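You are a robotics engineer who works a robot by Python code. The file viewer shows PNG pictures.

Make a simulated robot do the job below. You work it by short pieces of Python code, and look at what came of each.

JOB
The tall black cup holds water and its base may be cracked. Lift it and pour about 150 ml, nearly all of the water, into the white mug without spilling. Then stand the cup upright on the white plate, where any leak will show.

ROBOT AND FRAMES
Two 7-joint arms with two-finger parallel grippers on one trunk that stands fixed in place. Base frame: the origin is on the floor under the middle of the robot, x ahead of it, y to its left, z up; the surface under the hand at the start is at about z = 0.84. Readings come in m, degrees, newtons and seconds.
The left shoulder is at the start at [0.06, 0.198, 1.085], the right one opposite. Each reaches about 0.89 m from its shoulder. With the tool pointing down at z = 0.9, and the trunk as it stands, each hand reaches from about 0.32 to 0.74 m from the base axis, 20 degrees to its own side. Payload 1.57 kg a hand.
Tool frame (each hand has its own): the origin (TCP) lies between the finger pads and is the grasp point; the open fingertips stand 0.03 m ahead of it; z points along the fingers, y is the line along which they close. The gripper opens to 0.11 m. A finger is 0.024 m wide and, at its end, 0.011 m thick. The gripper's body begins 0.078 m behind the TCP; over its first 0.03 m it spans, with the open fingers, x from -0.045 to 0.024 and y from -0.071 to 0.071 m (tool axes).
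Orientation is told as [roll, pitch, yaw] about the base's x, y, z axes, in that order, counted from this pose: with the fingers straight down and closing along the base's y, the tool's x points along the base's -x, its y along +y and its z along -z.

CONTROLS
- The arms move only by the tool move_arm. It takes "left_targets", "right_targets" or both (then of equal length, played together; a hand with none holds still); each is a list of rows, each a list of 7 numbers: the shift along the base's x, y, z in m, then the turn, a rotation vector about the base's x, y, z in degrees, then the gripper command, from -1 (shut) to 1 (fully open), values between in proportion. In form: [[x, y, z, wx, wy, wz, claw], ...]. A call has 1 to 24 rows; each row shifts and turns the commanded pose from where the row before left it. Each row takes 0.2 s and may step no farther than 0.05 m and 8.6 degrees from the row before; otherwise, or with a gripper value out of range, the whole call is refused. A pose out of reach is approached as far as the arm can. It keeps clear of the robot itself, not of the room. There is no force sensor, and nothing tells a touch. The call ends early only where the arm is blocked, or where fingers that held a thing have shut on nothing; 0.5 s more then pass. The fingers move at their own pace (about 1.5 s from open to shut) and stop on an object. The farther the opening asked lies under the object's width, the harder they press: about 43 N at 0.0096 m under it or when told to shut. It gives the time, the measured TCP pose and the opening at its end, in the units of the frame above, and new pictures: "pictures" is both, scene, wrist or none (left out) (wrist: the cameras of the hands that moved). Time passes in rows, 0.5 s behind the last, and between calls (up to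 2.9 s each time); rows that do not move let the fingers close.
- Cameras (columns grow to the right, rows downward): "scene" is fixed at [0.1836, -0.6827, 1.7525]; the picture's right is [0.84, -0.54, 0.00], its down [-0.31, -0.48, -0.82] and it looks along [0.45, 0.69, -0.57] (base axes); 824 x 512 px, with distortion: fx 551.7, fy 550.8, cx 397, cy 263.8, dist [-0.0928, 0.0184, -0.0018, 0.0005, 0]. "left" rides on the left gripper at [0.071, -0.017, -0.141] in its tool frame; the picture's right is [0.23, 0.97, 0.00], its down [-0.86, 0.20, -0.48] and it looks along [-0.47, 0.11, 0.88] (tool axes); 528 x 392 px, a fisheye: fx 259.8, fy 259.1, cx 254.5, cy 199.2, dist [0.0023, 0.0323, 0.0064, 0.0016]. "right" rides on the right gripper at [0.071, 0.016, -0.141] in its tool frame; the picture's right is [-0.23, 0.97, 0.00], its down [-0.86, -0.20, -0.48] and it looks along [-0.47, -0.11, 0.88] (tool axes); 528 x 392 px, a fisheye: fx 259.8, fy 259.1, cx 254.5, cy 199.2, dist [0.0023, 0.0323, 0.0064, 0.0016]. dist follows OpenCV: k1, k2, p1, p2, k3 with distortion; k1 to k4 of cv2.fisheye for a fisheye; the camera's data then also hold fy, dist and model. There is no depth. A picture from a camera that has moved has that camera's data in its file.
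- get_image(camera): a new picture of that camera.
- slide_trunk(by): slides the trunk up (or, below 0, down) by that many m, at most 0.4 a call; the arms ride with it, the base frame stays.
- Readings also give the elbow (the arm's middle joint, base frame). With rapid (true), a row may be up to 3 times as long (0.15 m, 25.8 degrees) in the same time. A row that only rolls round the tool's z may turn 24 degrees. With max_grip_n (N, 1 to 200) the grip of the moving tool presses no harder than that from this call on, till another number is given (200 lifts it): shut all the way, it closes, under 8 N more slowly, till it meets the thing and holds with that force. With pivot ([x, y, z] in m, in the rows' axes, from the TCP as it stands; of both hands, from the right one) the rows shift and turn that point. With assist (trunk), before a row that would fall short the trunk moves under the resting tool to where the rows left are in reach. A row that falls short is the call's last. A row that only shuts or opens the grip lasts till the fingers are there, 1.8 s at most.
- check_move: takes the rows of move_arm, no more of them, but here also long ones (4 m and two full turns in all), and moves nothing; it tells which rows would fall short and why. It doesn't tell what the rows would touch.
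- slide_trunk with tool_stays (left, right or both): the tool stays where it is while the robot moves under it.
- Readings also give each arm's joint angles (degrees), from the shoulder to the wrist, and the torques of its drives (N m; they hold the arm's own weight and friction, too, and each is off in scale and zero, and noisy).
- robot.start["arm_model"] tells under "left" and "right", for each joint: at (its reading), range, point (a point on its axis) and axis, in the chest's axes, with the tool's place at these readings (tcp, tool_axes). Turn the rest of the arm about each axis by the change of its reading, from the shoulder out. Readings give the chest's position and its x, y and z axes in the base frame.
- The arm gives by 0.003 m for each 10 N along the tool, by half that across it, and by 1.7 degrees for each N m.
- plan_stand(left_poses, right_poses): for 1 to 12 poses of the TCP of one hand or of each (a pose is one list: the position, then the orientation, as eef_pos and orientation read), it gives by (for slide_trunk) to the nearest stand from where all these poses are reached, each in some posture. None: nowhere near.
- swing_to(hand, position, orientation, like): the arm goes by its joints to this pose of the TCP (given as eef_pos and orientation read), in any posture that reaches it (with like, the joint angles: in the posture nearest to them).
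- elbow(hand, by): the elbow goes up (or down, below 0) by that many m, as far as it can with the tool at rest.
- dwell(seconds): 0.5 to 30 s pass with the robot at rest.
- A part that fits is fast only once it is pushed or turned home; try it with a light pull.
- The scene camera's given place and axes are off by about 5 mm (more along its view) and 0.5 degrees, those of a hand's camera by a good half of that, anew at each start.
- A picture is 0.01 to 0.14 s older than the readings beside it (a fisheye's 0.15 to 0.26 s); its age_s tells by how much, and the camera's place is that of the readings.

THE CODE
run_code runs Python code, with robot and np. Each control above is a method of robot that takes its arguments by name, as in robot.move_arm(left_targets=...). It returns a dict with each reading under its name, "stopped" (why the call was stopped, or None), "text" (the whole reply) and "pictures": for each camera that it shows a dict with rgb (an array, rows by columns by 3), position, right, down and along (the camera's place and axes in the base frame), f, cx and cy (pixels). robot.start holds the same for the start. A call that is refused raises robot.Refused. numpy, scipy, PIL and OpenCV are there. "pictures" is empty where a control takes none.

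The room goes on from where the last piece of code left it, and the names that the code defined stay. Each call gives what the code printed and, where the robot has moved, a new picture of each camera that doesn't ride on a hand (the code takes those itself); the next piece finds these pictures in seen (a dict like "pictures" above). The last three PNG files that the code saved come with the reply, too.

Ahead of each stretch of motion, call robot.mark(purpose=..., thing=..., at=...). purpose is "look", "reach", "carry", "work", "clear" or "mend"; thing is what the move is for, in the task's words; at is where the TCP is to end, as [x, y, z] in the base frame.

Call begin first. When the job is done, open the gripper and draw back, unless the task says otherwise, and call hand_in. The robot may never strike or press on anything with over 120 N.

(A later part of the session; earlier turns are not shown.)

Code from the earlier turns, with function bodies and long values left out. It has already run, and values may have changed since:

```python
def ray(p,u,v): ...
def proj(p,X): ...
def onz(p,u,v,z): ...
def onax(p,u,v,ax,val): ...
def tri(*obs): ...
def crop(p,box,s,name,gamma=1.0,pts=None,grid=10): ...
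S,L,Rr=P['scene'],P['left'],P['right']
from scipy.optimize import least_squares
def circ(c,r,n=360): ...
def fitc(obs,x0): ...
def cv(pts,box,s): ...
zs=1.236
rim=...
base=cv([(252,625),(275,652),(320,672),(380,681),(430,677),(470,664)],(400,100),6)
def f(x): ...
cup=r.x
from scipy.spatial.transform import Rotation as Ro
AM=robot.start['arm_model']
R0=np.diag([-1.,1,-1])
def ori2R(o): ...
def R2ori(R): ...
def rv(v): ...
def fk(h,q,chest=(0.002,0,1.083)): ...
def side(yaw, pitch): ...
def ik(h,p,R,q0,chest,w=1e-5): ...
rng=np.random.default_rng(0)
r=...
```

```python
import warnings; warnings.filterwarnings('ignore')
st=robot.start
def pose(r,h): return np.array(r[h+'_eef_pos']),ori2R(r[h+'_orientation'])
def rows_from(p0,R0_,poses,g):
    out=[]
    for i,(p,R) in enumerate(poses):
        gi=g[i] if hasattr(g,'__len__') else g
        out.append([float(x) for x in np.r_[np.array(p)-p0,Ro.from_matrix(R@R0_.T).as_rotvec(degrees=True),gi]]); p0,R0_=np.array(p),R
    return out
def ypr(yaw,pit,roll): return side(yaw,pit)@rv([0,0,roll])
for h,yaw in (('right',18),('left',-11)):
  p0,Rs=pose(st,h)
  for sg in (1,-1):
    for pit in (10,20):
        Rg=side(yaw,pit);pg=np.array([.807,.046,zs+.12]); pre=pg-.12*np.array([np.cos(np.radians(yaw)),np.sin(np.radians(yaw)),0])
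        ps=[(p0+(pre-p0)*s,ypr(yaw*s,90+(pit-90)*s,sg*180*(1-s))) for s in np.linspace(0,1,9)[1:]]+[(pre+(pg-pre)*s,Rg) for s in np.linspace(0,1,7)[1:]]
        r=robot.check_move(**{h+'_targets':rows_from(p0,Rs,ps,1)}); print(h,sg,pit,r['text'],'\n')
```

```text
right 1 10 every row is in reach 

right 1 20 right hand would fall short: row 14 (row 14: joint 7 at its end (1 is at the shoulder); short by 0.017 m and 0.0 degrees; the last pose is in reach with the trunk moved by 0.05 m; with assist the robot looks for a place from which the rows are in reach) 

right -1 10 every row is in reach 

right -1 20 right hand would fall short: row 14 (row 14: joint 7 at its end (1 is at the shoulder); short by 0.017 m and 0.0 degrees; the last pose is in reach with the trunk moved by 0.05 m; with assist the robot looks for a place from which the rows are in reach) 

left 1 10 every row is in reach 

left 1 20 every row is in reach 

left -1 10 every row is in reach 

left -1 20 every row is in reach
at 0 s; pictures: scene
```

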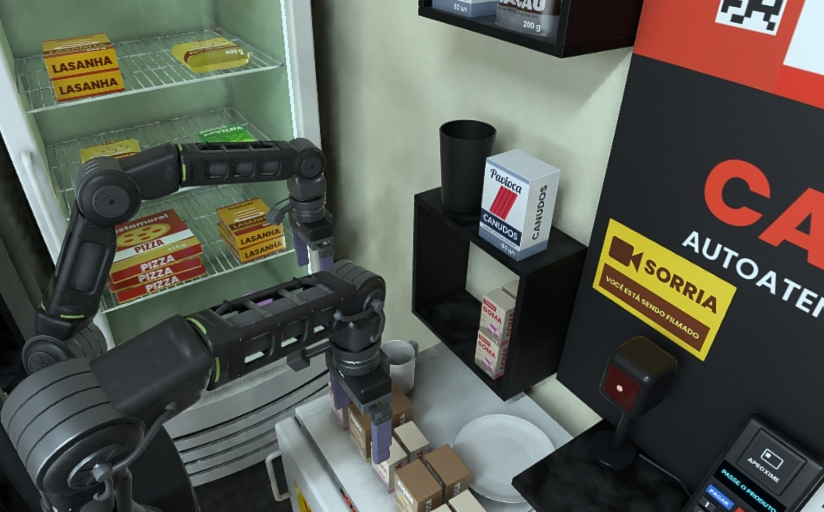

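```python
CH=np.array([0.002,0,1.083+.055])
def family(h,p,R,chest,n=40):
    rg=np.array(AM[h]['range']);out=[]
    for i in range(n):
        q0=rng.uniform(rg[:,0],rg[:,1]); q0[:4]=np.array(AM[h]['at'][:4])+rng.normal(0,45,4)
        q,e=ik(h,p,R,q0,chest,1e-6)
        if e<5e-4: out.append(np.r_[fk(h,q,chest)[2][3],q])
    out=np.array(out); return out[np.argsort(-out[:,2])] if len(out) else out
np.set_printoptions(precision=3,suppress=True,linewidth=160)
PIT=20;HG=.12
def pourR(az,tilt,spin):
    # az: azimuth of the mouth; spin about the cup's own axis
    return rv([0,0,az-90])@rv([-tilt,0,0])@rv([0,0,spin])@side(0,PIT)
for n,p,R in [('A',[.807,.046,zs+HG],side(18,PIT)),('B',[.65,-.03,1.37],side(15,PIT)),('C',[.65,-.09,1.1],side(10,PIT)),('D',[.645,-.02,1.02],pourR(105,95,15)),('E',[.70,-.257,.968],side(20,PIT))]:
    print(n,R[:,2]);F=family('right',np.array(p),R,CH,24)
    for x in F: print(x[:3],np.round(x[3:]).astype(int))
```

```text
A [ 0.894  0.29  -0.342]
[ 0.288 -0.137  1.339] [-30  51 -11  36 163 -31   7]
[ 0.28  -0.11   1.339] [ -39   54  -40   36 -161  -32   -7]
[ 0.289 -0.139  1.339] [ -29   51   -8   36  -20   32 -172]
[ 0.29  -0.14   1.339] [-29  51  -7  36 159 -32   9]
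[ 0.28  -0.109  1.339] [-40  54 -41  36  21  32 172]
[ 0.28  -0.109  1.339] [-40  54 -41  36  21  32 172]
[ 0.28  -0.109  1.339] [-40  54 -41  36  21  32 172]
[ 0.28  -0.109  1.339] [-40  54 -41  36  21  32 172]
[ 0.279 -0.108  1.338] [-40  55 -42  36  21  32 172]
[ 0.291 -0.142  1.338] [-28  51  -5  36 156 -32   9]
[ 0.278 -0.1    1.336] [-42  56 -50  36  32  33 168]
[ 0.278 -0.098  1.335] [ -42   57  -52   36 -146  -33  -13]
[ 0.278 -0.096  1.335] [ -43   57  -54   36 -143  -33  -14]
[ 0.296 -0.153  1.334] [-24  51   8  36 142 -34  15]
[ 0.297 -0.154  1.333] [ -23   51   10   36  -40   34 -165]
[ 0.277 -0.088  1.33 ] [-45  60 -63  36  47  35 163]
[ 0.302 -0.161  1.329] [-20  51  20  36 129 -36  18]
[ 0.277 -0.083  1.327] [-45  61 -68  36  54  36 161]
[ 0.305 -0.165  1.325] [-18  52  26  36 123 -37  20]
[ 0.279 -0.073  1.319] [ -47   64  -79   37 -114  -39  -21]
[ 0.311 -0.17   1.319] [-15  54  36  36 113 -39  22]
[ 0.314 -0.173  1.314] [ -13   55   43   36  -73   41 -157]
B [ 0.908  0.243 -0.342]
[ 0.102 -0.166  1.444] [-87  24 -74  92  12  16 172]
[ 0.102 -0.166  1.444] [-87  24 -74  92  12  16 172]
[ 0.1   -0.161  1.444] [ -88   26  -76   92 -164  -16  -12]
[ 0.114 -0.208  1.444] [-76  16 -56  92 154 -17  22]
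[ 0.099 -0.154  1.443] [ -89   27  -78   92 -157  -16  -17]
[ 0.099 -0.152  1.443] [ -89   28  -78   92 -156  -16  -18]
[ 0.118 -0.217  1.442] [-71  15 -49  92 146 -18  28]
[ 0.098 -0.15   1.442] [-89  28 -79  92  26  17 161]
[ 0.124 -0.231  1.44 ] [-61  12 -37  92 136 -19  35]
[ 0.127 -0.237  1.439] [ -56   12  -30   92  -48   20 -142]
[ 0.129 -0.241  1.438] [ -52   11  -26   92  -50   21 -141]
[ 0.13  -0.242  1.437] [-50  11 -24  92 129 -21  40]
[ 0.134 -0.25   1.435] [ -40   11  -12   92  -55   23 -137]
[ 0.137 -0.255  1.434] [-34  10  -5  92 122 -24  44]
[ 0.094 -0.108  1.433] [-91  37 -88  92  53  22 141]
[ 0.139 -0.258  1.432] [ -29   10    0   92  -59   24 -135]
[ 0.139 -0.259  1.432] [-28  10   2  92 120 -24  45]
[ 0.14  -0.26   1.432] [-27  10   3  92 120 -25  46]
[ 0.14  -0.26   1.431] [-26  10   4  92 119 -25  46]
[ 0.094 -0.102  1.431] [-91  38 -90  92  56  23 139]
[ 0.144 -0.267  1.429] [ -17   11   14   92  -64   26 -132]
[ 0.165 -0.294  1.414] [ 13  15  51  92 104 -33  53]
[ 0.184 -0.314  1.398] [ 24  21  67  92  97 -39  55]
C [ 0.925  0.163 -0.342]
[ 0.185 -0.15   1.418] [ -57   33  -51  122   -4  -31 -172]
[ 0.183 -0.141  1.417] [ -59   34  -53  122   -5  -31 -169]
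[ 0.183 -0.14   1.417] [ -59   34  -54  122   -5  -31 -168]
[ 0.198 -0.221  1.415] [-33  24 -23 122  10 -32 162]
[ 0.2   -0.23   1.413] [-29  23 -18 122  12 -32 159]
[ 0.203 -0.241  1.41 ] [-23  23 -12 122  14 -32 155]
[ 0.204 -0.246  1.409] [-21  23  -9 122  15 -33 153]
[ 0.206 -0.254  1.406] [ -16   22   -4  122 -164   33  -30]
[ 0.206 -0.256  1.406] [-15  22  -3 122  16 -33 150]
[ 0.207 -0.26   1.404] [ -13   22    0  122 -163   33  -32]
[ 0.174 -0.083  1.403] [ -68   45  -67  122  -16  -33 -148]
[ 0.174 -0.082  1.403] [-69  45 -67 122 164  33  32]
[ 0.174 -0.082  1.403] [-69  45 -67 122 164  33  32]
[ 0.209 -0.268  1.402] [ -9  22   4 122  18 -34 146]
[ 0.209 -0.27   1.401] [  -7   23    6  122 -161   34  -35]
[ 0.173 -0.075  1.4  ] [ -69   46  -68  122  -17  -33 -145]
[ 0.21  -0.274  1.399] [  -5   23    8  122 -161   34  -36]
[ 0.213 -0.284  1.394] [  1  23  14 122  21 -35 140]
[ 0.213 -0.284  1.394] [  1  23  15 122  21 -35 140]
[ 0.224 -0.325  1.37 ] [ 21  27  38 122  26 -39 126]
[ 0.224 -0.327  1.368] [  22   28   39  122 -154   39  -54]
[ 0.227 -0.336  1.361] [  26   29   43  122 -153   40  -58]
[0.163 0.064 1.268] [103 -84  90 122 -32 -50 -95]
[ 0.264 -0.426  1.19 ] [-129  -65  -99  122   32  -59   80]
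D [ 0.97  -0.115 -0.212]
[ 0.25  -0.083  1.355] [-47  52 -23 114  45 -57  62]
[ 0.253 -0.088  1.355] [-45  52 -21 114  45 -58  61]
[ 0.256 -0.092  1.354] [ -44   51  -20  114 -136   58 -120]
[ 0.261 -0.101  1.354] [-42  51 -17 114  44 -60  58]
[ 0.241 -0.067  1.354] [-51  54 -27 114  46 -55  64]
[ 0.262 -0.104  1.354] [-41  50 -16 114  44 -60  58]
[ 0.268 -0.114  1.352] [-38  50 -13 114  43 -62  56]
[ 0.271 -0.119  1.351] [-36  50 -11 114  42 -62  55]
[ 0.272 -0.12   1.351] [-36  50 -11 114  42 -63  55]
[ 0.224 -0.04   1.349] [ -58   57  -35  114 -133   50 -110]
[ 0.278 -0.131  1.349] [ -33   49   -7  114 -138   64 -127]
[ 0.279 -0.133  1.349] [-32  49  -7 114  41 -64  52]
[ 0.222 -0.037  1.348] [-58  57 -36 114  47 -50  70]
[ 0.28  -0.135  1.348] [-32  49  -6 114  41 -65  52]
[ 0.28  -0.136  1.348] [-32  49  -6 114  41 -65  52]
[ 0.284 -0.142  1.346] [ -30   49   -4  114 -139   66 -129]
[0.194 0.005 1.331] [ -68   64  -46  114 -132   42 -100]
[0.194 0.005 1.331] [-68  64 -46 114  48 -42  80]
[ 0.306 -0.186  1.327] [-16  50  11 114  36 -72  43]
[ 0.308 -0.19   1.325] [-14  50  13 114  36 -72  42]
[0.173 0.034 1.31 ] [-73  71 -53 114  47 -37  88]
[0.137 0.078 1.257] [  98  -84  116  114 -139   27  -72]
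E [ 0.883  0.321 -0.342]
[ 0.296 -0.278  1.324] [  -1   44  -27  104  -51  -48 -156]
[ 0.294 -0.284  1.323] [   1   43  -25  104  -51  -47 -157]
[ 0.305 -0.25   1.322] [ -8  47 -36 104 131  52  28]
[ 0.307 -0.242  1.321] [-10  48 -39 104 132  53  30]
[ 0.282 -0.317  1.319] [ 11  41 -12 104 127  42  17]
[ 0.281 -0.322  1.318] [  12   41  -10  104  -53  -41 -164]
[ 0.315 -0.211  1.314] [-17  52 -48 104 134  58  35]
[ 0.316 -0.209  1.314] [ -17   53  -48  104  -46  -58 -145]
[ 0.271 -0.348  1.31 ] [  21   40    1  104  -53  -36 -169]
[ 0.242 -0.412  1.271] [ 45  45  30 104 -51 -24 172]
[ 0.242 -0.412  1.271] [ 45  45  30 104 -51 -24 172]
[ 0.242 -0.412  1.271] [ 45  45  30 104 -51 -24 172]
[ 0.242 -0.412  1.271] [ 45  45  30 104 -51 -24 172]
[ 0.232 -0.43   1.252] [-129  -48 -141  104  133   20  -17]
[ 0.218 -0.453  1.219] [ 59  54  50 104 -34 -15 142]
[ 0.335 -0.059  1.173] [ -34   93  -86  104  -22  -81 -110]
[ 0.196 -0.477  1.149] [  69   67   66  104 -164   12 -102]
[ 0.196 -0.477  1.149] [  69   67   66  104 -164   12 -102]
[ 0.196 -0.477  1.149] [  69   67   66  104 -164   12 -102]
[ 0.196 -0.477  1.149] [  69   67   66  104 -164   12 -103]
[ 0.196 -0.477  1.148] [  69   67   66  104 -163   12 -103]
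[ 0.195 -0.477  1.146] [ 69  68  67 104  18 -12  75]
[ 0.179 -0.475  1.065] [-106  -84 -100  104   48  -22   30]
at 0 s; pictures: none, as the robot has not moved
```

```python
YAW=10;PIT=20;HG=.118
Rg=side(YAW,PIT);pg=np.array([.807,.046,zs+HG]);pre=pg-.10*Rg[:,2]
robot.mark(purpose='reach',thing='tall black cup',at=[float(x) for x in pg])
r=robot.slide_trunk(by=0.055);print(r['text']);last=r
CH=np.array(r['chest position'])+[.002,0,-.0015]
p0,Rs=pose(r,'right');q0=np.array(r['right_joint angles'])
q1,e=ik('right',pre,Rg,np.array([-25,25,0,70,-45,40,-150.]),CH);print(q1,e)
def ease(n,a=.2):
    t=(np.arange(n)+.5)/n; v=np.minimum(1,np.minimum(t,1-t)/a); return np.cumsum(v)/v.sum()
path=[fk('right',q0+(q1-q0)*s,CH)[:2] for s in ease(24,.12)];path[-1]=(pre,Rg)
rowsA=rows_from(p0,Rs,path,1)
for (p,R),w in zip(path,rowsA): print(p,R[:,2],round(np.linalg.norm(w[:3]),3),round(np.linalg.norm(w[3:6]),1))
print(robot.check_move(right_targets=rowsA)['text'])
for yE in (0,10,20):
    full=path[3::4]+[(pg,Rg),(pg+[-.01,0,.02],Rg),(np.array([.66,-.0,1.38]),side(5,PIT)),(np.array([.64,-.05,1.2]),pourR(105,25,-5)),(np.array([.645,-.04,1.06]),pourR(105,55,10)),(np.array([.645,-.02,1.02]),pourR(105,95,15)),(np.array([.645,-.06,1.08]),pourR(105,50,5)),(np.array([.66,-.2,1.1]),side(yE,PIT)),(np.array([.7,-.257,1.06]),side(yE,PIT)),(np.array([.7,-.257,.965]),side(yE,PIT))]
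    print(yE,robot.check_move(right_targets=rows_from(p0,Rs,full,1))['text'])
```

```text
clock: 1.3
left_eef_pos: [0.5494, 0.1982, 1.1395]
left_orientation: [-0.1, 0.2, 0.1]
left_finger_gap: 0.1098
left_joint angles: [-36.0, 28.3, -37.7, 78.3, -3.3, 79.3, 2.2]
left_joint torques: [-5.76, -11.58, -0.42, -6.68, -0.19, -0.01, 0.11]
left_elbow: [0.2115, 0.2089, 1.4105]
right_eef_pos: [0.4337, -0.1999, 1.1399]
right_orientation: [0.0, 0.1, -0.1]
right_finger_gap: 0.11
right_joint angles: [-27.6, 3.3, -15.5, 106.1, -19.4, 75.9, 17.8]
right_joint torques: [-3.94, -6.81, 2.69, -7.73, -0.03, 0.12, 0.04]
right_elbow: [0.1071, -0.2872, 1.4319]
trunk travel left (down, up): [-0.588, 0.002]
chest position: [0.0027, 0.0001, 1.1406]
chest axes: [[1.0, 0.0, -0.0017], [0.0, 1.0, 0.0002], [0.0017, -0.0002, 1.0]]
[ -36.796   28.749   -4.016   68.484  -57.827   33.289 -133.518] 2.700352173015292e-06
[ 0.438 -0.198  1.142] [ 0.012 -0.005 -1.   ] 0.005 1.7
[ 0.449 -0.197  1.145] [ 0.043 -0.016 -0.999] 0.011 4.7
[ 0.466 -0.194  1.15 ] [ 0.095 -0.032 -0.995] 0.018 7.9
[ 0.485 -0.189  1.157] [ 0.155 -0.048 -0.987] 0.021 9.2
[ 0.504 -0.184  1.165] [ 0.215 -0.061 -0.975] 0.021 9.2
[ 0.522 -0.178  1.174] [ 0.274 -0.071 -0.959] 0.021 9.2
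[ 0.541 -0.171  1.184] [ 0.332 -0.078 -0.94 ] 0.022 9.3
[ 0.558 -0.163  1.194] [ 0.389 -0.082 -0.917] 0.022 9.3
[ 0.575 -0.155  1.205] [ 0.445 -0.083 -0.892] 0.022 9.3
[ 0.591 -0.145  1.216] [ 0.498 -0.081 -0.863] 0.022 9.3
[ 0.607 -0.135  1.228] [ 0.55  -0.076 -0.832] 0.022 9.3
[ 0.621 -0.124  1.241] [ 0.599 -0.068 -0.798] 0.022 9.3
[ 0.635 -0.112  1.254] [ 0.645 -0.057 -0.762] 0.022 9.3
[ 0.648 -0.099  1.267] [ 0.689 -0.044 -0.723] 0.022 9.3
[ 0.66  -0.086  1.281] [ 0.73  -0.028 -0.683] 0.022 9.3
[ 0.67  -0.072  1.294] [ 0.767 -0.009 -0.641] 0.022 9.3
[ 0.68  -0.058  1.309] [ 0.801  0.012 -0.598] 0.022 9.3
[ 0.689 -0.043  1.323] [ 0.832  0.036 -0.553] 0.022 9.3
[ 0.696 -0.028  1.337] [ 0.859  0.061 -0.508] 0.022 9.3
[ 0.703 -0.012  1.352] [ 0.883  0.088 -0.462] 0.022 9.3
[0.708 0.004 1.366] [ 0.902  0.116 -0.415] 0.022 9.3
[0.712 0.018 1.378] [ 0.916  0.142 -0.375] 0.019 8.0
[0.714 0.027 1.386] [ 0.923  0.158 -0.35 ] 0.011 4.8
[0.714 0.03  1.388] [ 0.925  0.163 -0.342] 0.004 1.6
every row is in reach
0 right hand would fall short: row 16 (row 16: joint 5 at its end (1 is at the shoulder); short by 0.018 m and 0.0 degrees; another posture of the arm reaches the last pose; with assist the robot looks for a place from which the rows are in reach)
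10 every row is in reach
20 every row is in reach
at 1 s; pictures: scene
```

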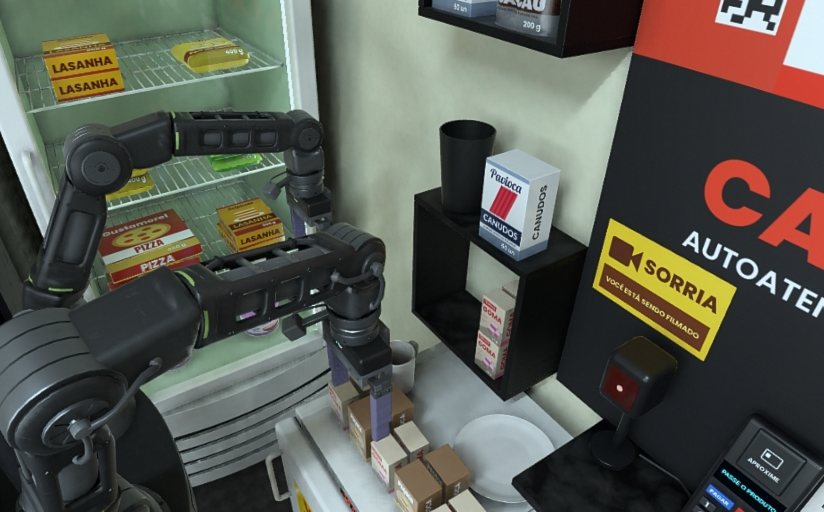

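```python
L1=robot.get_image(camera='left')['pictures']['left'];R1=robot.get_image(camera='right')['pictures']['right'];S1=seen['scene']
ss=ease(24,.12)
path2=[(p+np.array([-.025,0,0])*np.sin(np.pi*s),R) for (p,R),s in zip(path,ss)]
for p,R in path2[12:]:
    tips=np.array([p+R@[a,b,.03] for a in(-.012,.012) for b in (-.066,.066)]); print(tips[np.argmax(tips[:,0])])
rowsA=rows_from(p0,Rs,path2,1)
r=robot.move_arm(right_targets=rowsA,rapid=True);print(r['text']);last=r
R2=robot.get_image(camera='right')['pictures']['right']
pts=np.vstack([proj(R2,circ([cup[0],cup[1],cup[2]],cup[3],60)),proj(R2,circ([cup[0],cup[1],zs],cup[4],60))])
crop(R2,(0,0,528,392),3,'a.png',0.7,pts=pts,grid=20)
crop(L1,(0,0,528,392),2,'b.png',1,grid=20)
```

```text
[ 0.681 -0.112  1.274]
[ 0.693 -0.089  1.29 ]
[ 0.703 -0.065  1.306]
[ 0.711 -0.042  1.321]
[ 0.718 -0.018  1.334]
[0.723 0.005 1.347]
[0.727 0.028 1.358]
[0.73  0.05  1.368]
[ 0.737 -0.059  1.351]
[ 0.749 -0.043  1.372]
[ 0.756 -0.033  1.385]
[ 0.758 -0.03   1.389]
clock: 7.2
left_eef_pos: [0.5491, 0.1987, 1.14]
left_orientation: [-0.1, 0.2, 0.1]
left_finger_gap: 0.1098
left_joint angles: [-36.0, 28.1, -37.8, 78.3, -3.3, 79.3, 2.3]
left_joint torques: [-4.8, -10.45, 0.02, -6.81, -0.12, -0.09, 0.05]
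left_elbow: [0.2115, 0.2089, 1.4105]
right_eef_pos: [0.7134, 0.0288, 1.3898]
right_orientation: [0.4, 69.9, -169.4]
right_finger_gap: 0.11
right_joint angles: [-30.8, 28.5, 5.3, 68.3, -63.2, 35.8, -132.3]
right_joint torques: [-5.24, -12.75, 2.76, -8.59, -0.53, -0.8, -0.07]
right_elbow: [0.2113, -0.1987, 1.4111]
right joints allow a turn about the tool's z of: [360.0, -40.0]
trunk travel left (down, up): [-0.588, 0.002]
chest position: [0.0021, 0.0014, 1.1394]
chest axes: [[1.0, 0.0, -0.0019], [0.0, 1.0, -0.0003], [0.0019, 0.0003, 1.0]]
at 7 s; pictures: scene, a.png, b.png
```

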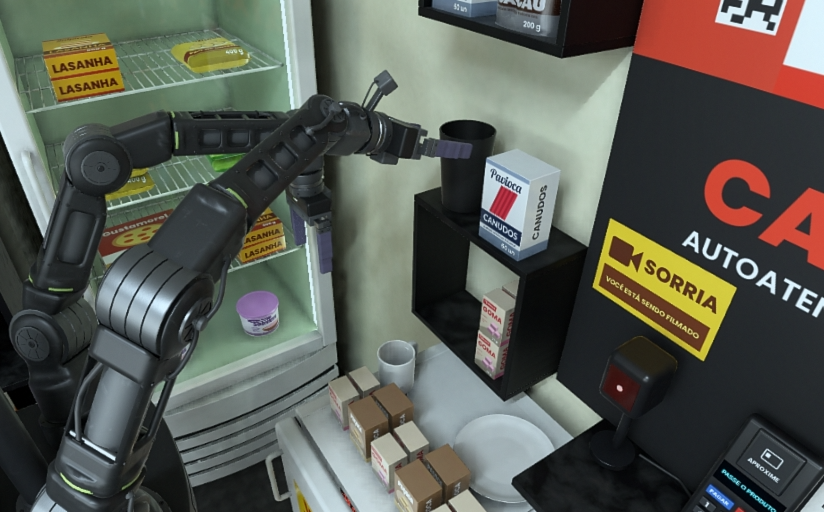

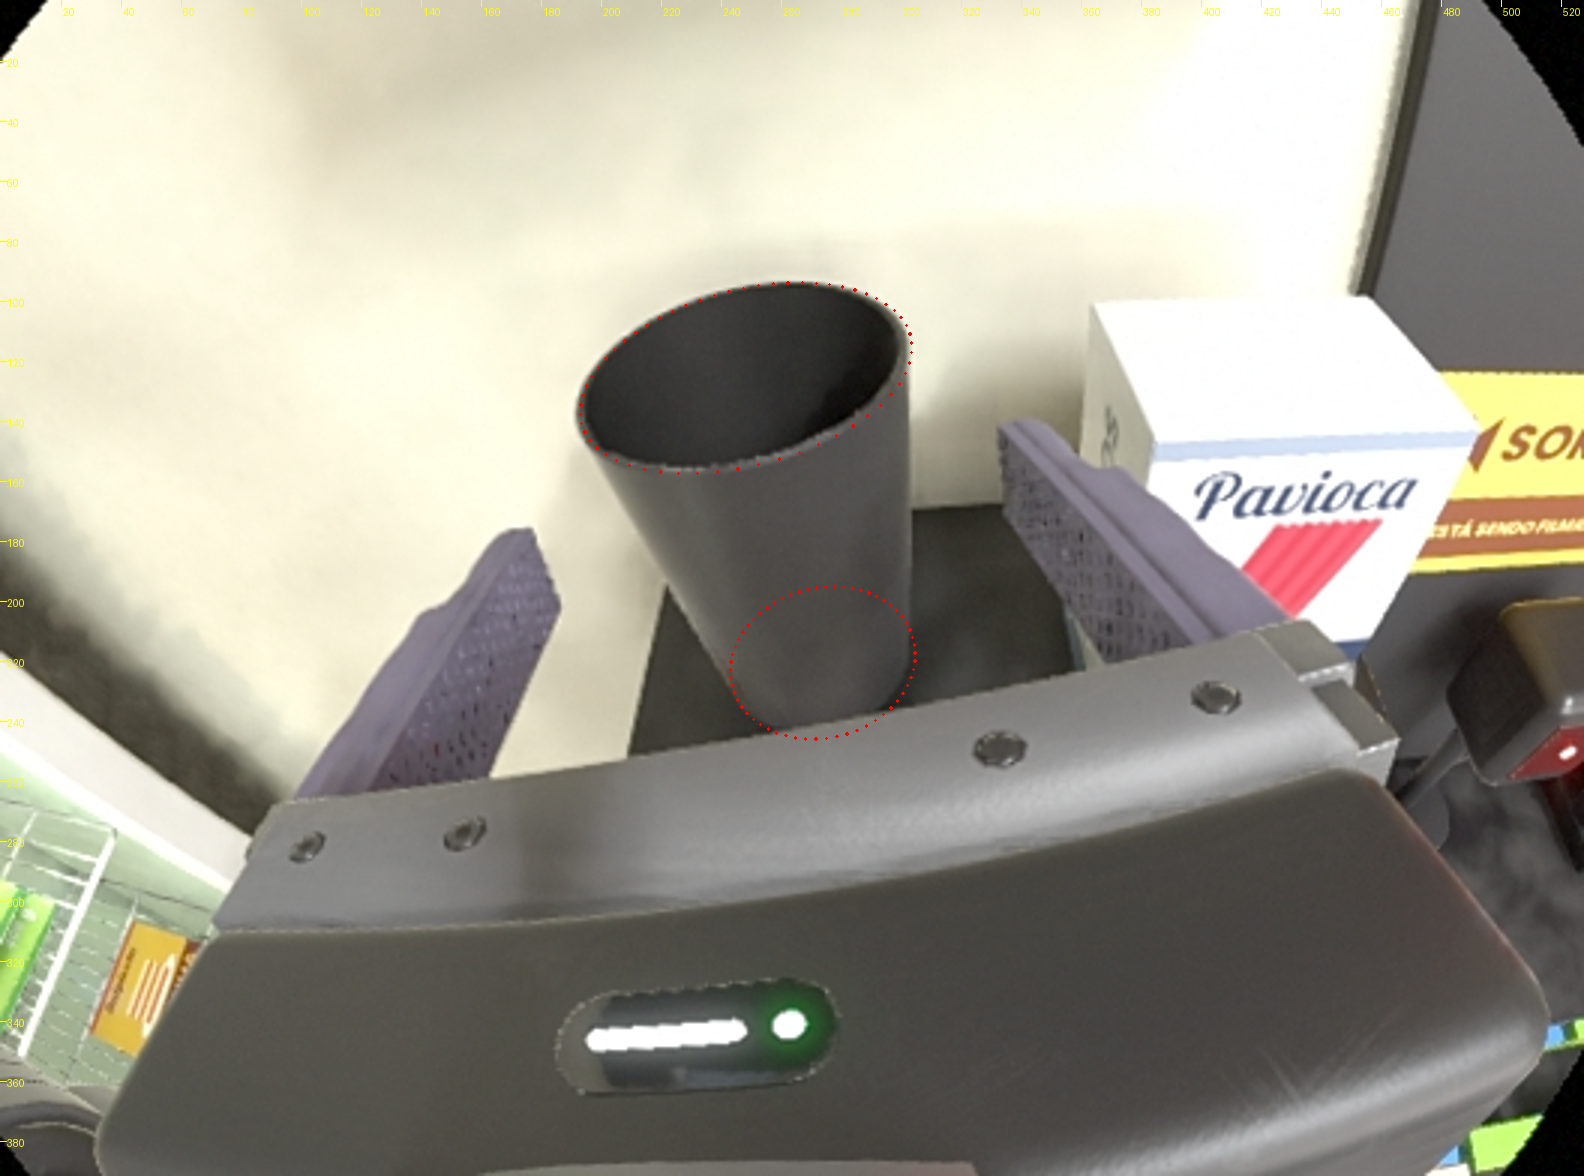

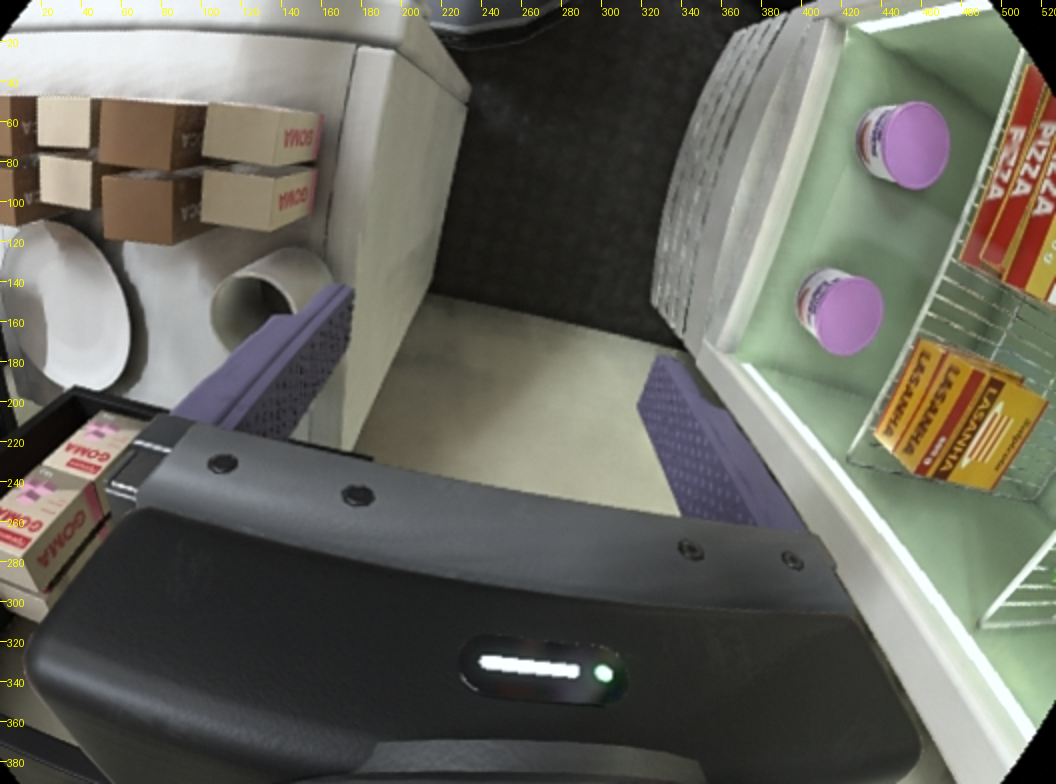

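```python
S2=seen['scene']
rimR=cv([(575,410),(590,372),(630,333),(690,301),(750,284),(800,281),(850,290),(890,312),(909,346),(898,385),(860,420),(800,452),(740,468),(680,473),(625,465),(590,445)],(0,0),3)
def f(x):
    o=[]
    for u,v in rim: X=onz(S,u,v,x[2]); o.append(.5*(np.hypot(*(X[:2]-x[:2]))-x[3]))
    for u,v in rimR: X=onz(R2,u,v,x[2]); o.append(np.hypot(*(X[:2]-x[:2]))-x[3])
    return o
np.set_printoptions(precision=4)
rr=least_squares(f,cup[:4]);print(rr.x,rr.fun)
p,R=pose(last,'right')
tips=np.array([p+R@[a,b,c] for a in(-.012,.012) for b in (-.055,.055) for c in (.03,0,-.03)])
crop(R2,(140,70,400,270),5,'a.png',0.7,pts=np.vstack([proj(R2,tips),proj(R2,circ(rr.x[:3],rr.x[3],60))]),grid=20)
print('straw corner',tri((S,486,156.5),(R2,384.5,147)),tri((S,529,180),(R2,492,143)),tri((S,517,148),(R2,363.5,100.5)))
ax=np.array([p+R@[a,0,c] for a in(-.045,0,.024) for c in np.arange(-.24,-.07,.02)])
crop(S2,(290,55,490,195),6,'b.png',0.6,pts=np.vstack([proj(S2,tips),proj(S2,ax)]))
crop(S2,(320,325,450,425),8,'c.png',1,pts=proj(S2,circ([.6362,.0245,.9417],.0395,40)))
```

```text
[0.8087 0.048  1.386  0.0516] [ 0.0004 -0.001  -0.0012 -0.0008 -0.0003  0.0002 -0.0003 -0.0007 -0.0007 -0.0007 -0.0003 -0.0002  0.0001 -0.      0.0005  0.0003  0.0001  0.0002  0.0007
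  0.0013  0.0005 -0.0008 -0.001   0.      0.0008  0.0004  0.0006  0.0001 -0.0003 -0.0003 -0.0002]
straw corner (array([ 0.757 , -0.0625,  1.3853]), [0.0005, 0.0005]) (array([ 0.7587, -0.1606,  1.3839]), [0.0001, 0.0001]) (array([ 0.8264, -0.0622,  1.3849]), [0.0001, 0.0001])
at 7 s; pictures: a.png, b.png, c.png
```

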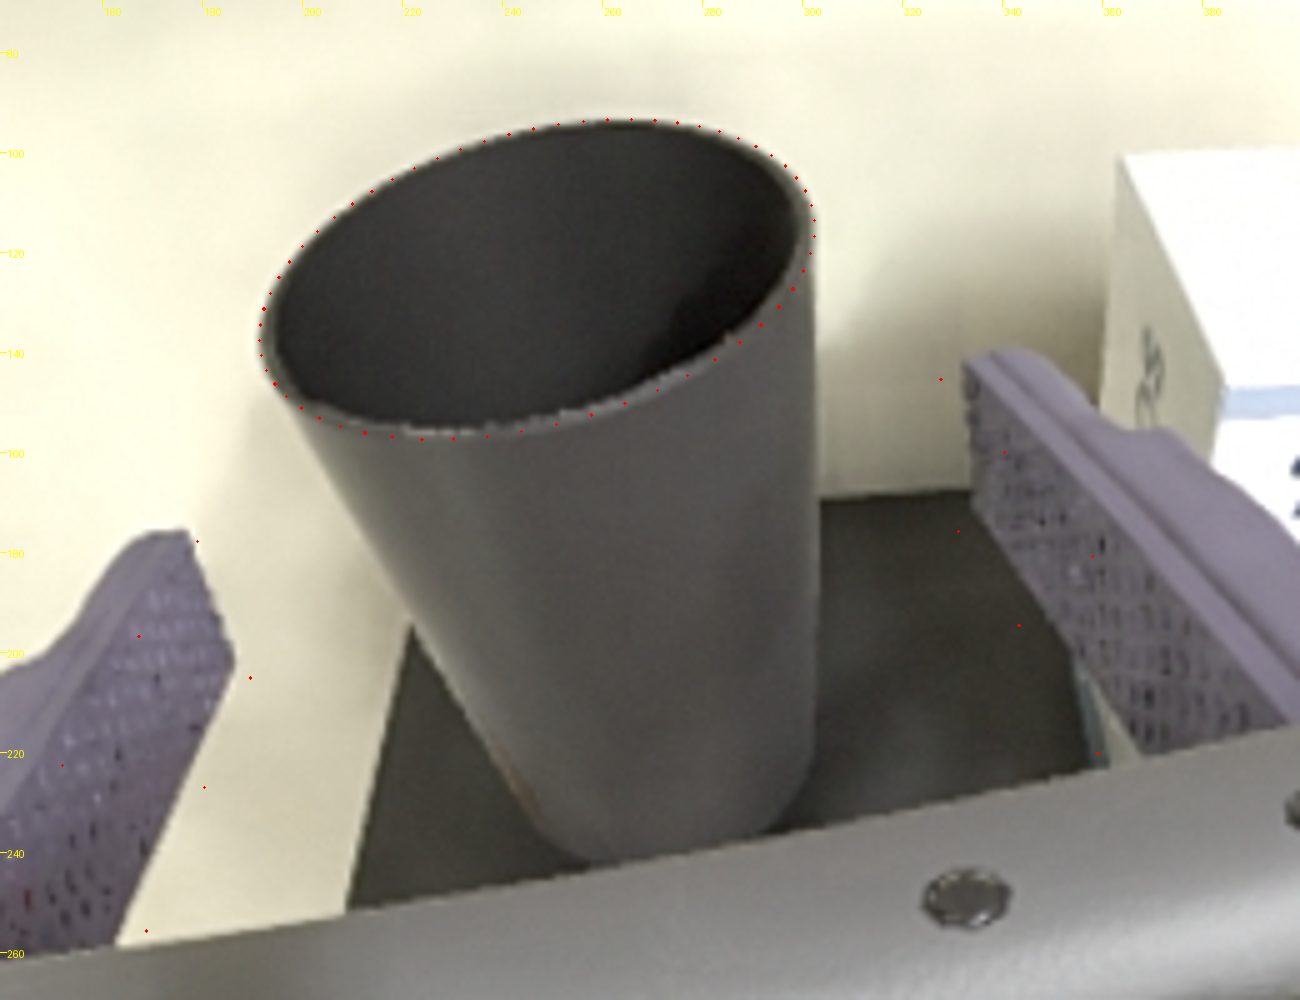

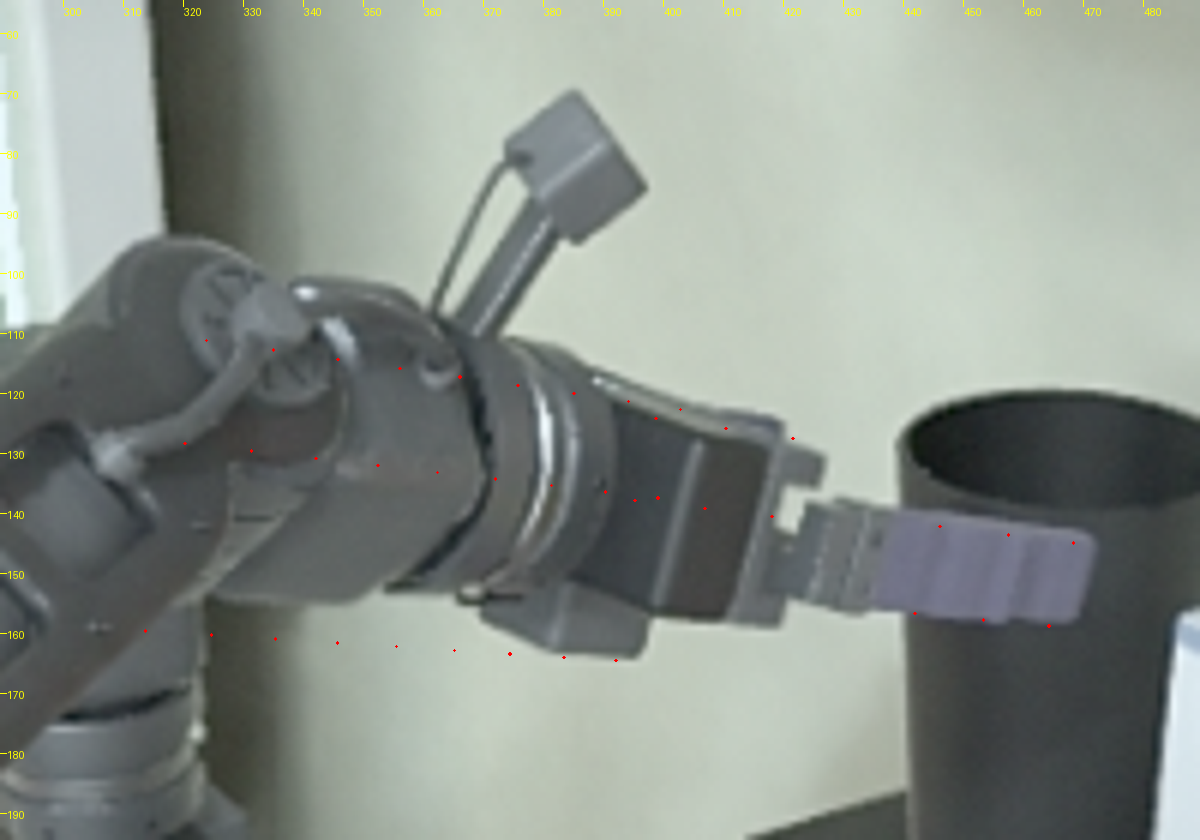

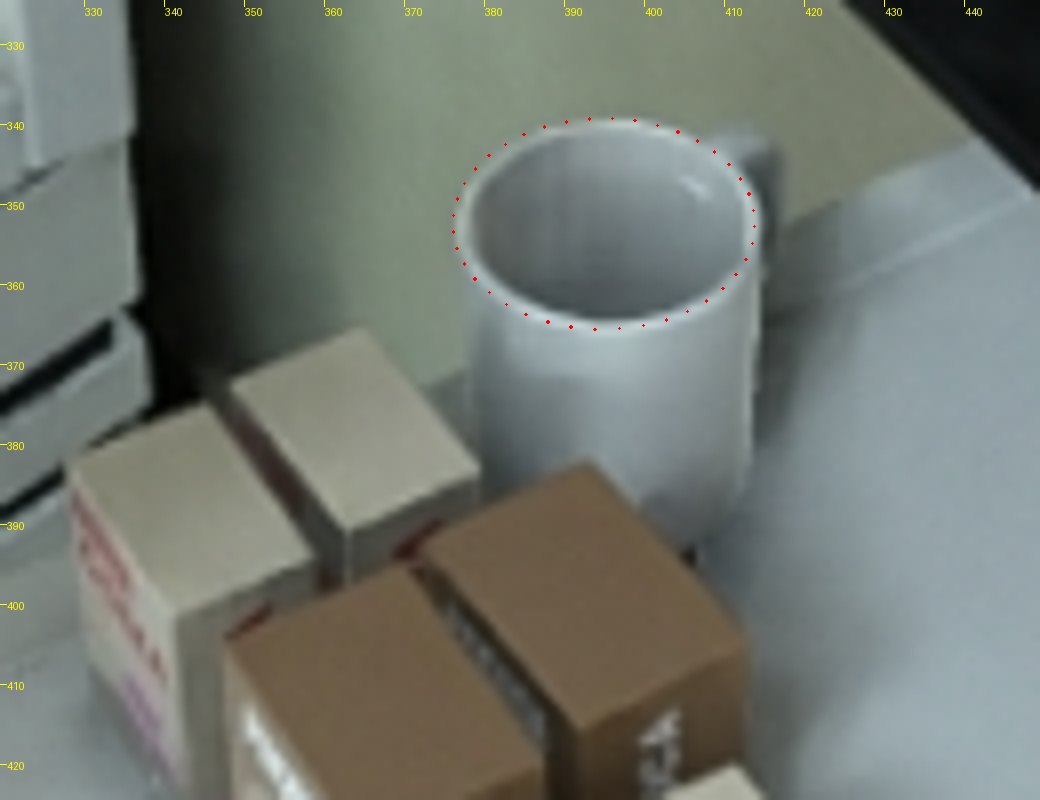

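```python
from scipy.spatial.transform import Slerp
def line(p0,R0_,p1,R1_,n,a=.3):
    sl=Slerp([0,1],Ro.from_matrix([R0_,R1_]))
    return [(p0+(np.array(p1)-p0)*s,sl(min(s,1)).as_matrix()) for s in ease(n,a)]
pg=np.array([.808,.0473,1.354])
p0,Rs=pose(last,'right')
rows=rows_from(p0,Rs,line(p0,Rs,pg,Rg,9),1)
c=robot.check_move(right_targets=rows)['text'];print(c)
if c.startswith('every'):
    robot.mark(purpose='reach',thing='tall black cup',at=[float(x) for x in pg])
    r=robot.move_arm(right_targets=rows);print(r['text']);last=r
    R3=robot.get_image(camera='right')['pictures']['right']
    crop(R3,(0,0,528,392),3,'a.png',0.55,pts=proj(R3,circ([.808,.0475,1.386],.051,60)),grid=20)
```

```text
every row is in reach
clock: 9.6
left_eef_pos: [0.5484, 0.199, 1.141]
left_orientation: [-0.1, 0.2, 0.1]
left_finger_gap: 0.1098
left_joint angles: [-36.1, 28.0, -37.8, 78.4, -3.4, 79.3, 2.3]
left_joint torques: [-4.7, -10.51, -0.12, -6.99, -0.09, -0.03, 0.05]
left_elbow: [0.2098, 0.2108, 1.412]
right_eef_pos: [0.8056, 0.0518, 1.3524]
right_orientation: [-0.5, 69.7, -170.7]
right_finger_gap: 0.11
right_joint angles: [-26.6, 52.7, 10.0, 35.4, -56.9, 38.5, -146.8]
right_joint torques: [-6.42, -18.13, 1.39, -7.7, -0.61, -1.16, 0.0]
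right_elbow: [0.2965, -0.1381, 1.3297]
right joints allow a turn about the tool's z of: [340.0, -20.0]
trunk travel left (down, up): [-0.588, 0.002]
chest position: [0.0025, 0.0016, 1.1394]
chest axes: [[1.0, 0.0, -0.0023], [0.0, 1.0, -0.0005], [0.0023, 0.0005, 1.0]]
at 10 s; pictures: scene, a.png
```

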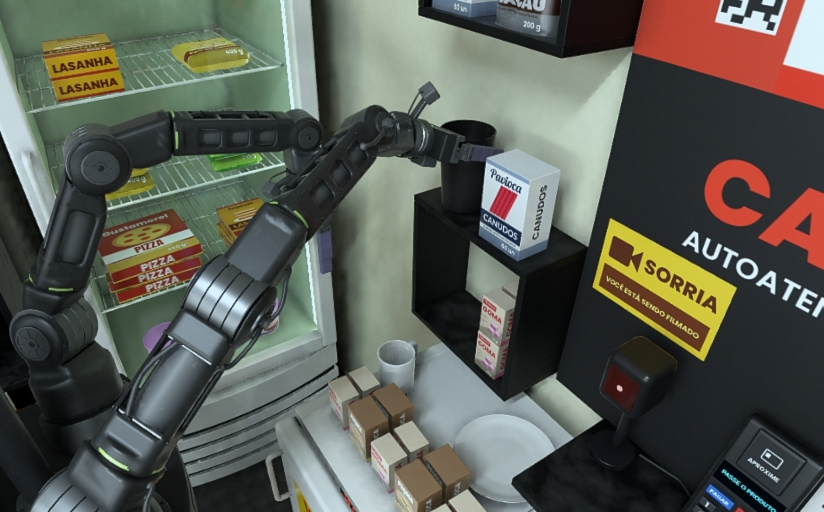

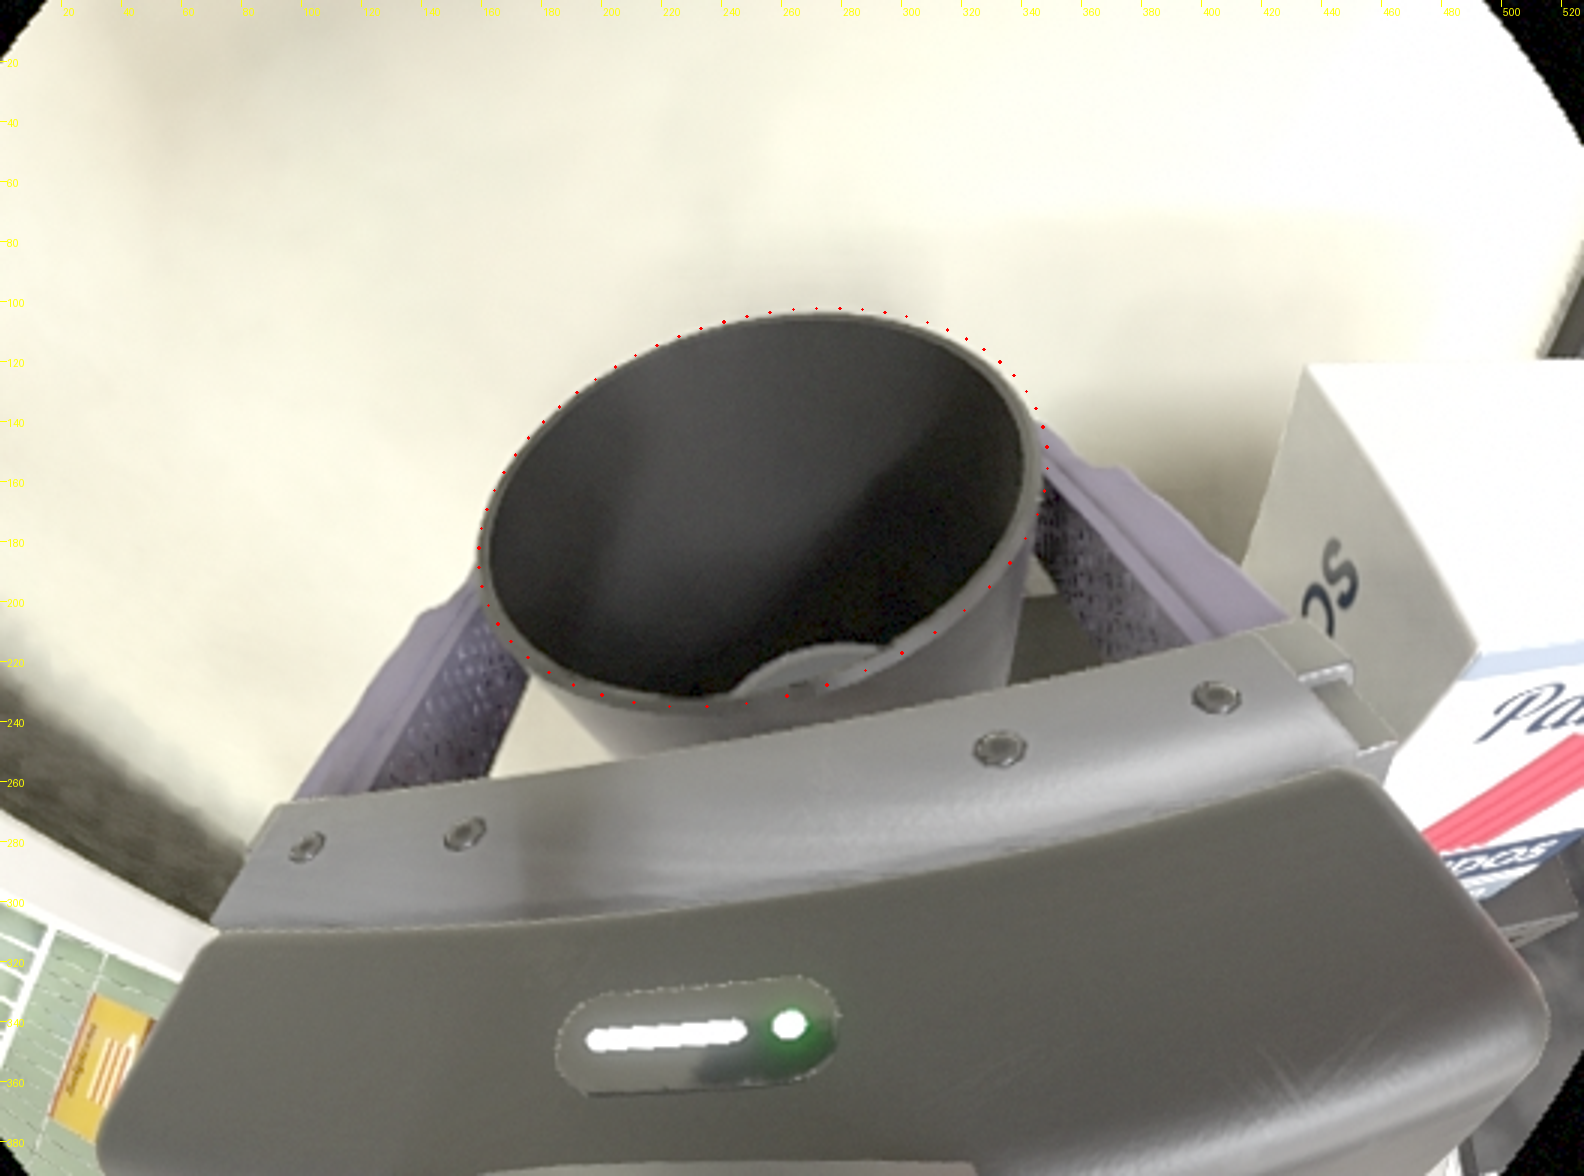

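```python
def toolcam(p):
    q=dict(p);q['position']=np.array([.071,.016,-.141])
    M=np.stack([Rr['right'],Rr['down'],Rr['along']],1); Rt=pose(st,'right')[1].T@M
    q['right'],q['down'],q['along']=Rt.T; return q
def tool_from_cam(p):
    q=toolcam(p);Mt=np.stack([q['right'],q['down'],q['along']],1);M=np.stack([p['right'],p['down'],p['along']],1)
    R=M@np.linalg.inv(Mt); return p['position']-R@q['position'],R
pc,Rc=tool_from_cam(R3);print(pc,R2ori(Rc))
rim3=cv([(476,548),(490,490),(535,425),(600,372),(680,333),(760,314),(830,311),(910,323),(980,357),(1025,408),(1042,465),(1030,528),(980,592),(900,648),(820,685),(740,703),(680,707),(610,700),(545,675),(495,620)],(0,0),3)
def f(x):
    o=[]
    for u,v in rim3: X=onz(R3,u,v,1.386); o.append(np.hypot(*(X[:2]-x[:2]))-x[2])
    return o
r3=least_squares(f,[.808,.047,.05]);print(r3.x,r3.fun)
c3=np.r_[r3.x[:2],pc[2]]; print('cup axis in tool',Rc.T@(c3-pc))
wl=cv([(735,692),(760,667),(795,650),(840,642),(885,647)],(0,0),3)
for z in (1.26,1.27,1.275,1.28,1.29):
    print(z,[round(np.hypot(*(onz(R3,u,v,z)[:2]-r3.x[:2])),4) for u,v in wl], 'inner r',.0407+(z-1.236)/.15*.0098-.0028)
T=toolcam(R3)
for q in [(177,175),(186,201.5),(331.5,141.5),(334,171)]: print(onax(T,*q,2,.026))
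```

```text
[0.8076 0.0508 1.3531] [  -0.8155   69.7724 -171.231 ]
[0.8079 0.0489 0.0509] [-0.0006 -0.0001  0.0004  0.0009  0.001   0.0002 -0.0008 -0.0009 -0.0009 -0.0004  0.0005  0.0011  0.0005 -0.0001  0.0001 -0.     -0.0001  0.     -0.
 -0.001 ]
cup axis in tool [ 0.      0.0019 -0.    ]
1.26 [np.float64(0.0511), np.float64(0.0537), np.float64(0.0542), np.float64(0.0535), np.float64(0.0518)] inner r 0.039468
1.27 [np.float64(0.0441), np.float64(0.0461), np.float64(0.0464), np.float64(0.0459), np.float64(0.045)] inner r 0.040121333333333335
1.275 [np.float64(0.0407), np.float64(0.0423), np.float64(0.0425), np.float64(0.0421), np.float64(0.0416)] inner r 0.040448
1.28 [np.float64(0.0374), np.float64(0.0386), np.float64(0.0386), np.float64(0.0384), np.float64(0.0384)] inner r 0.040774666666666674
1.29 [np.float64(0.031), np.float64(0.0312), np.float64(0.0308), np.float64(0.0309), np.float64(0.0321)] inner r 0.041428000000000006
[ 0.0143 -0.0546  0.026 ]
[-0.0079 -0.0556  0.026 ]
[0.0143 0.0563 0.026 ]
[-0.0079  0.0557  0.026 ]
at 10 s; pictures: none, as the robot has not moved
```

```python
r=robot.move_arm(right_targets=[[0,0,0,0,0,0,-1]],max_grip_n=30);print(r['text']);last=r
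R4=robot.get_image(camera='right')['pictures']['right']
pc,Rc=tool_from_cam(R4);print(pc,R2ori(Rc))
crop(R4,(100,60,430,290),4,'a.png',0.55,pts=proj(R4,circ([.8079,.0489,1.386],.0509,60)),grid=20)
```

```text
clock: 11.0
left_eef_pos: [0.5484, 0.1991, 1.141]
left_orientation: [-0.1, 0.2, 0.1]
left_finger_gap: 0.1098
left_joint angles: [-36.1, 28.1, -37.8, 78.4, -3.4, 79.3, 2.3]
left_joint torques: [-5.11, -11.07, -0.36, -6.78, -0.17, -0.13, 0.07]
left_elbow: [0.2098, 0.2108, 1.412]
right_eef_pos: [0.8055, 0.0516, 1.3527]
right_orientation: [-0.5, 69.8, -170.7]
right_finger_gap: 0.1001
right_joint angles: [-26.6, 52.5, 9.9, 35.6, -56.9, 38.3, -146.7]
right_joint torques: [-6.25, -17.48, 1.34, -7.27, -0.75, -1.0, -0.15]
right_elbow: [0.2947, -0.1355, 1.333]
right joints allow a turn about the tool's z of: [340.0, -20.0]
trunk travel left (down, up): [-0.588, 0.002]
chest position: [0.0025, 0.0016, 1.1394]
chest axes: [[1.0, 0.0001, -0.0023], [-0.0001, 1.0, -0.0005], [0.0023, 0.0005, 1.0]]
[0.8076 0.0505 1.3535] [  -0.7153   69.8515 -171.1384]
at 11 s; pictures: scene, a.png
```

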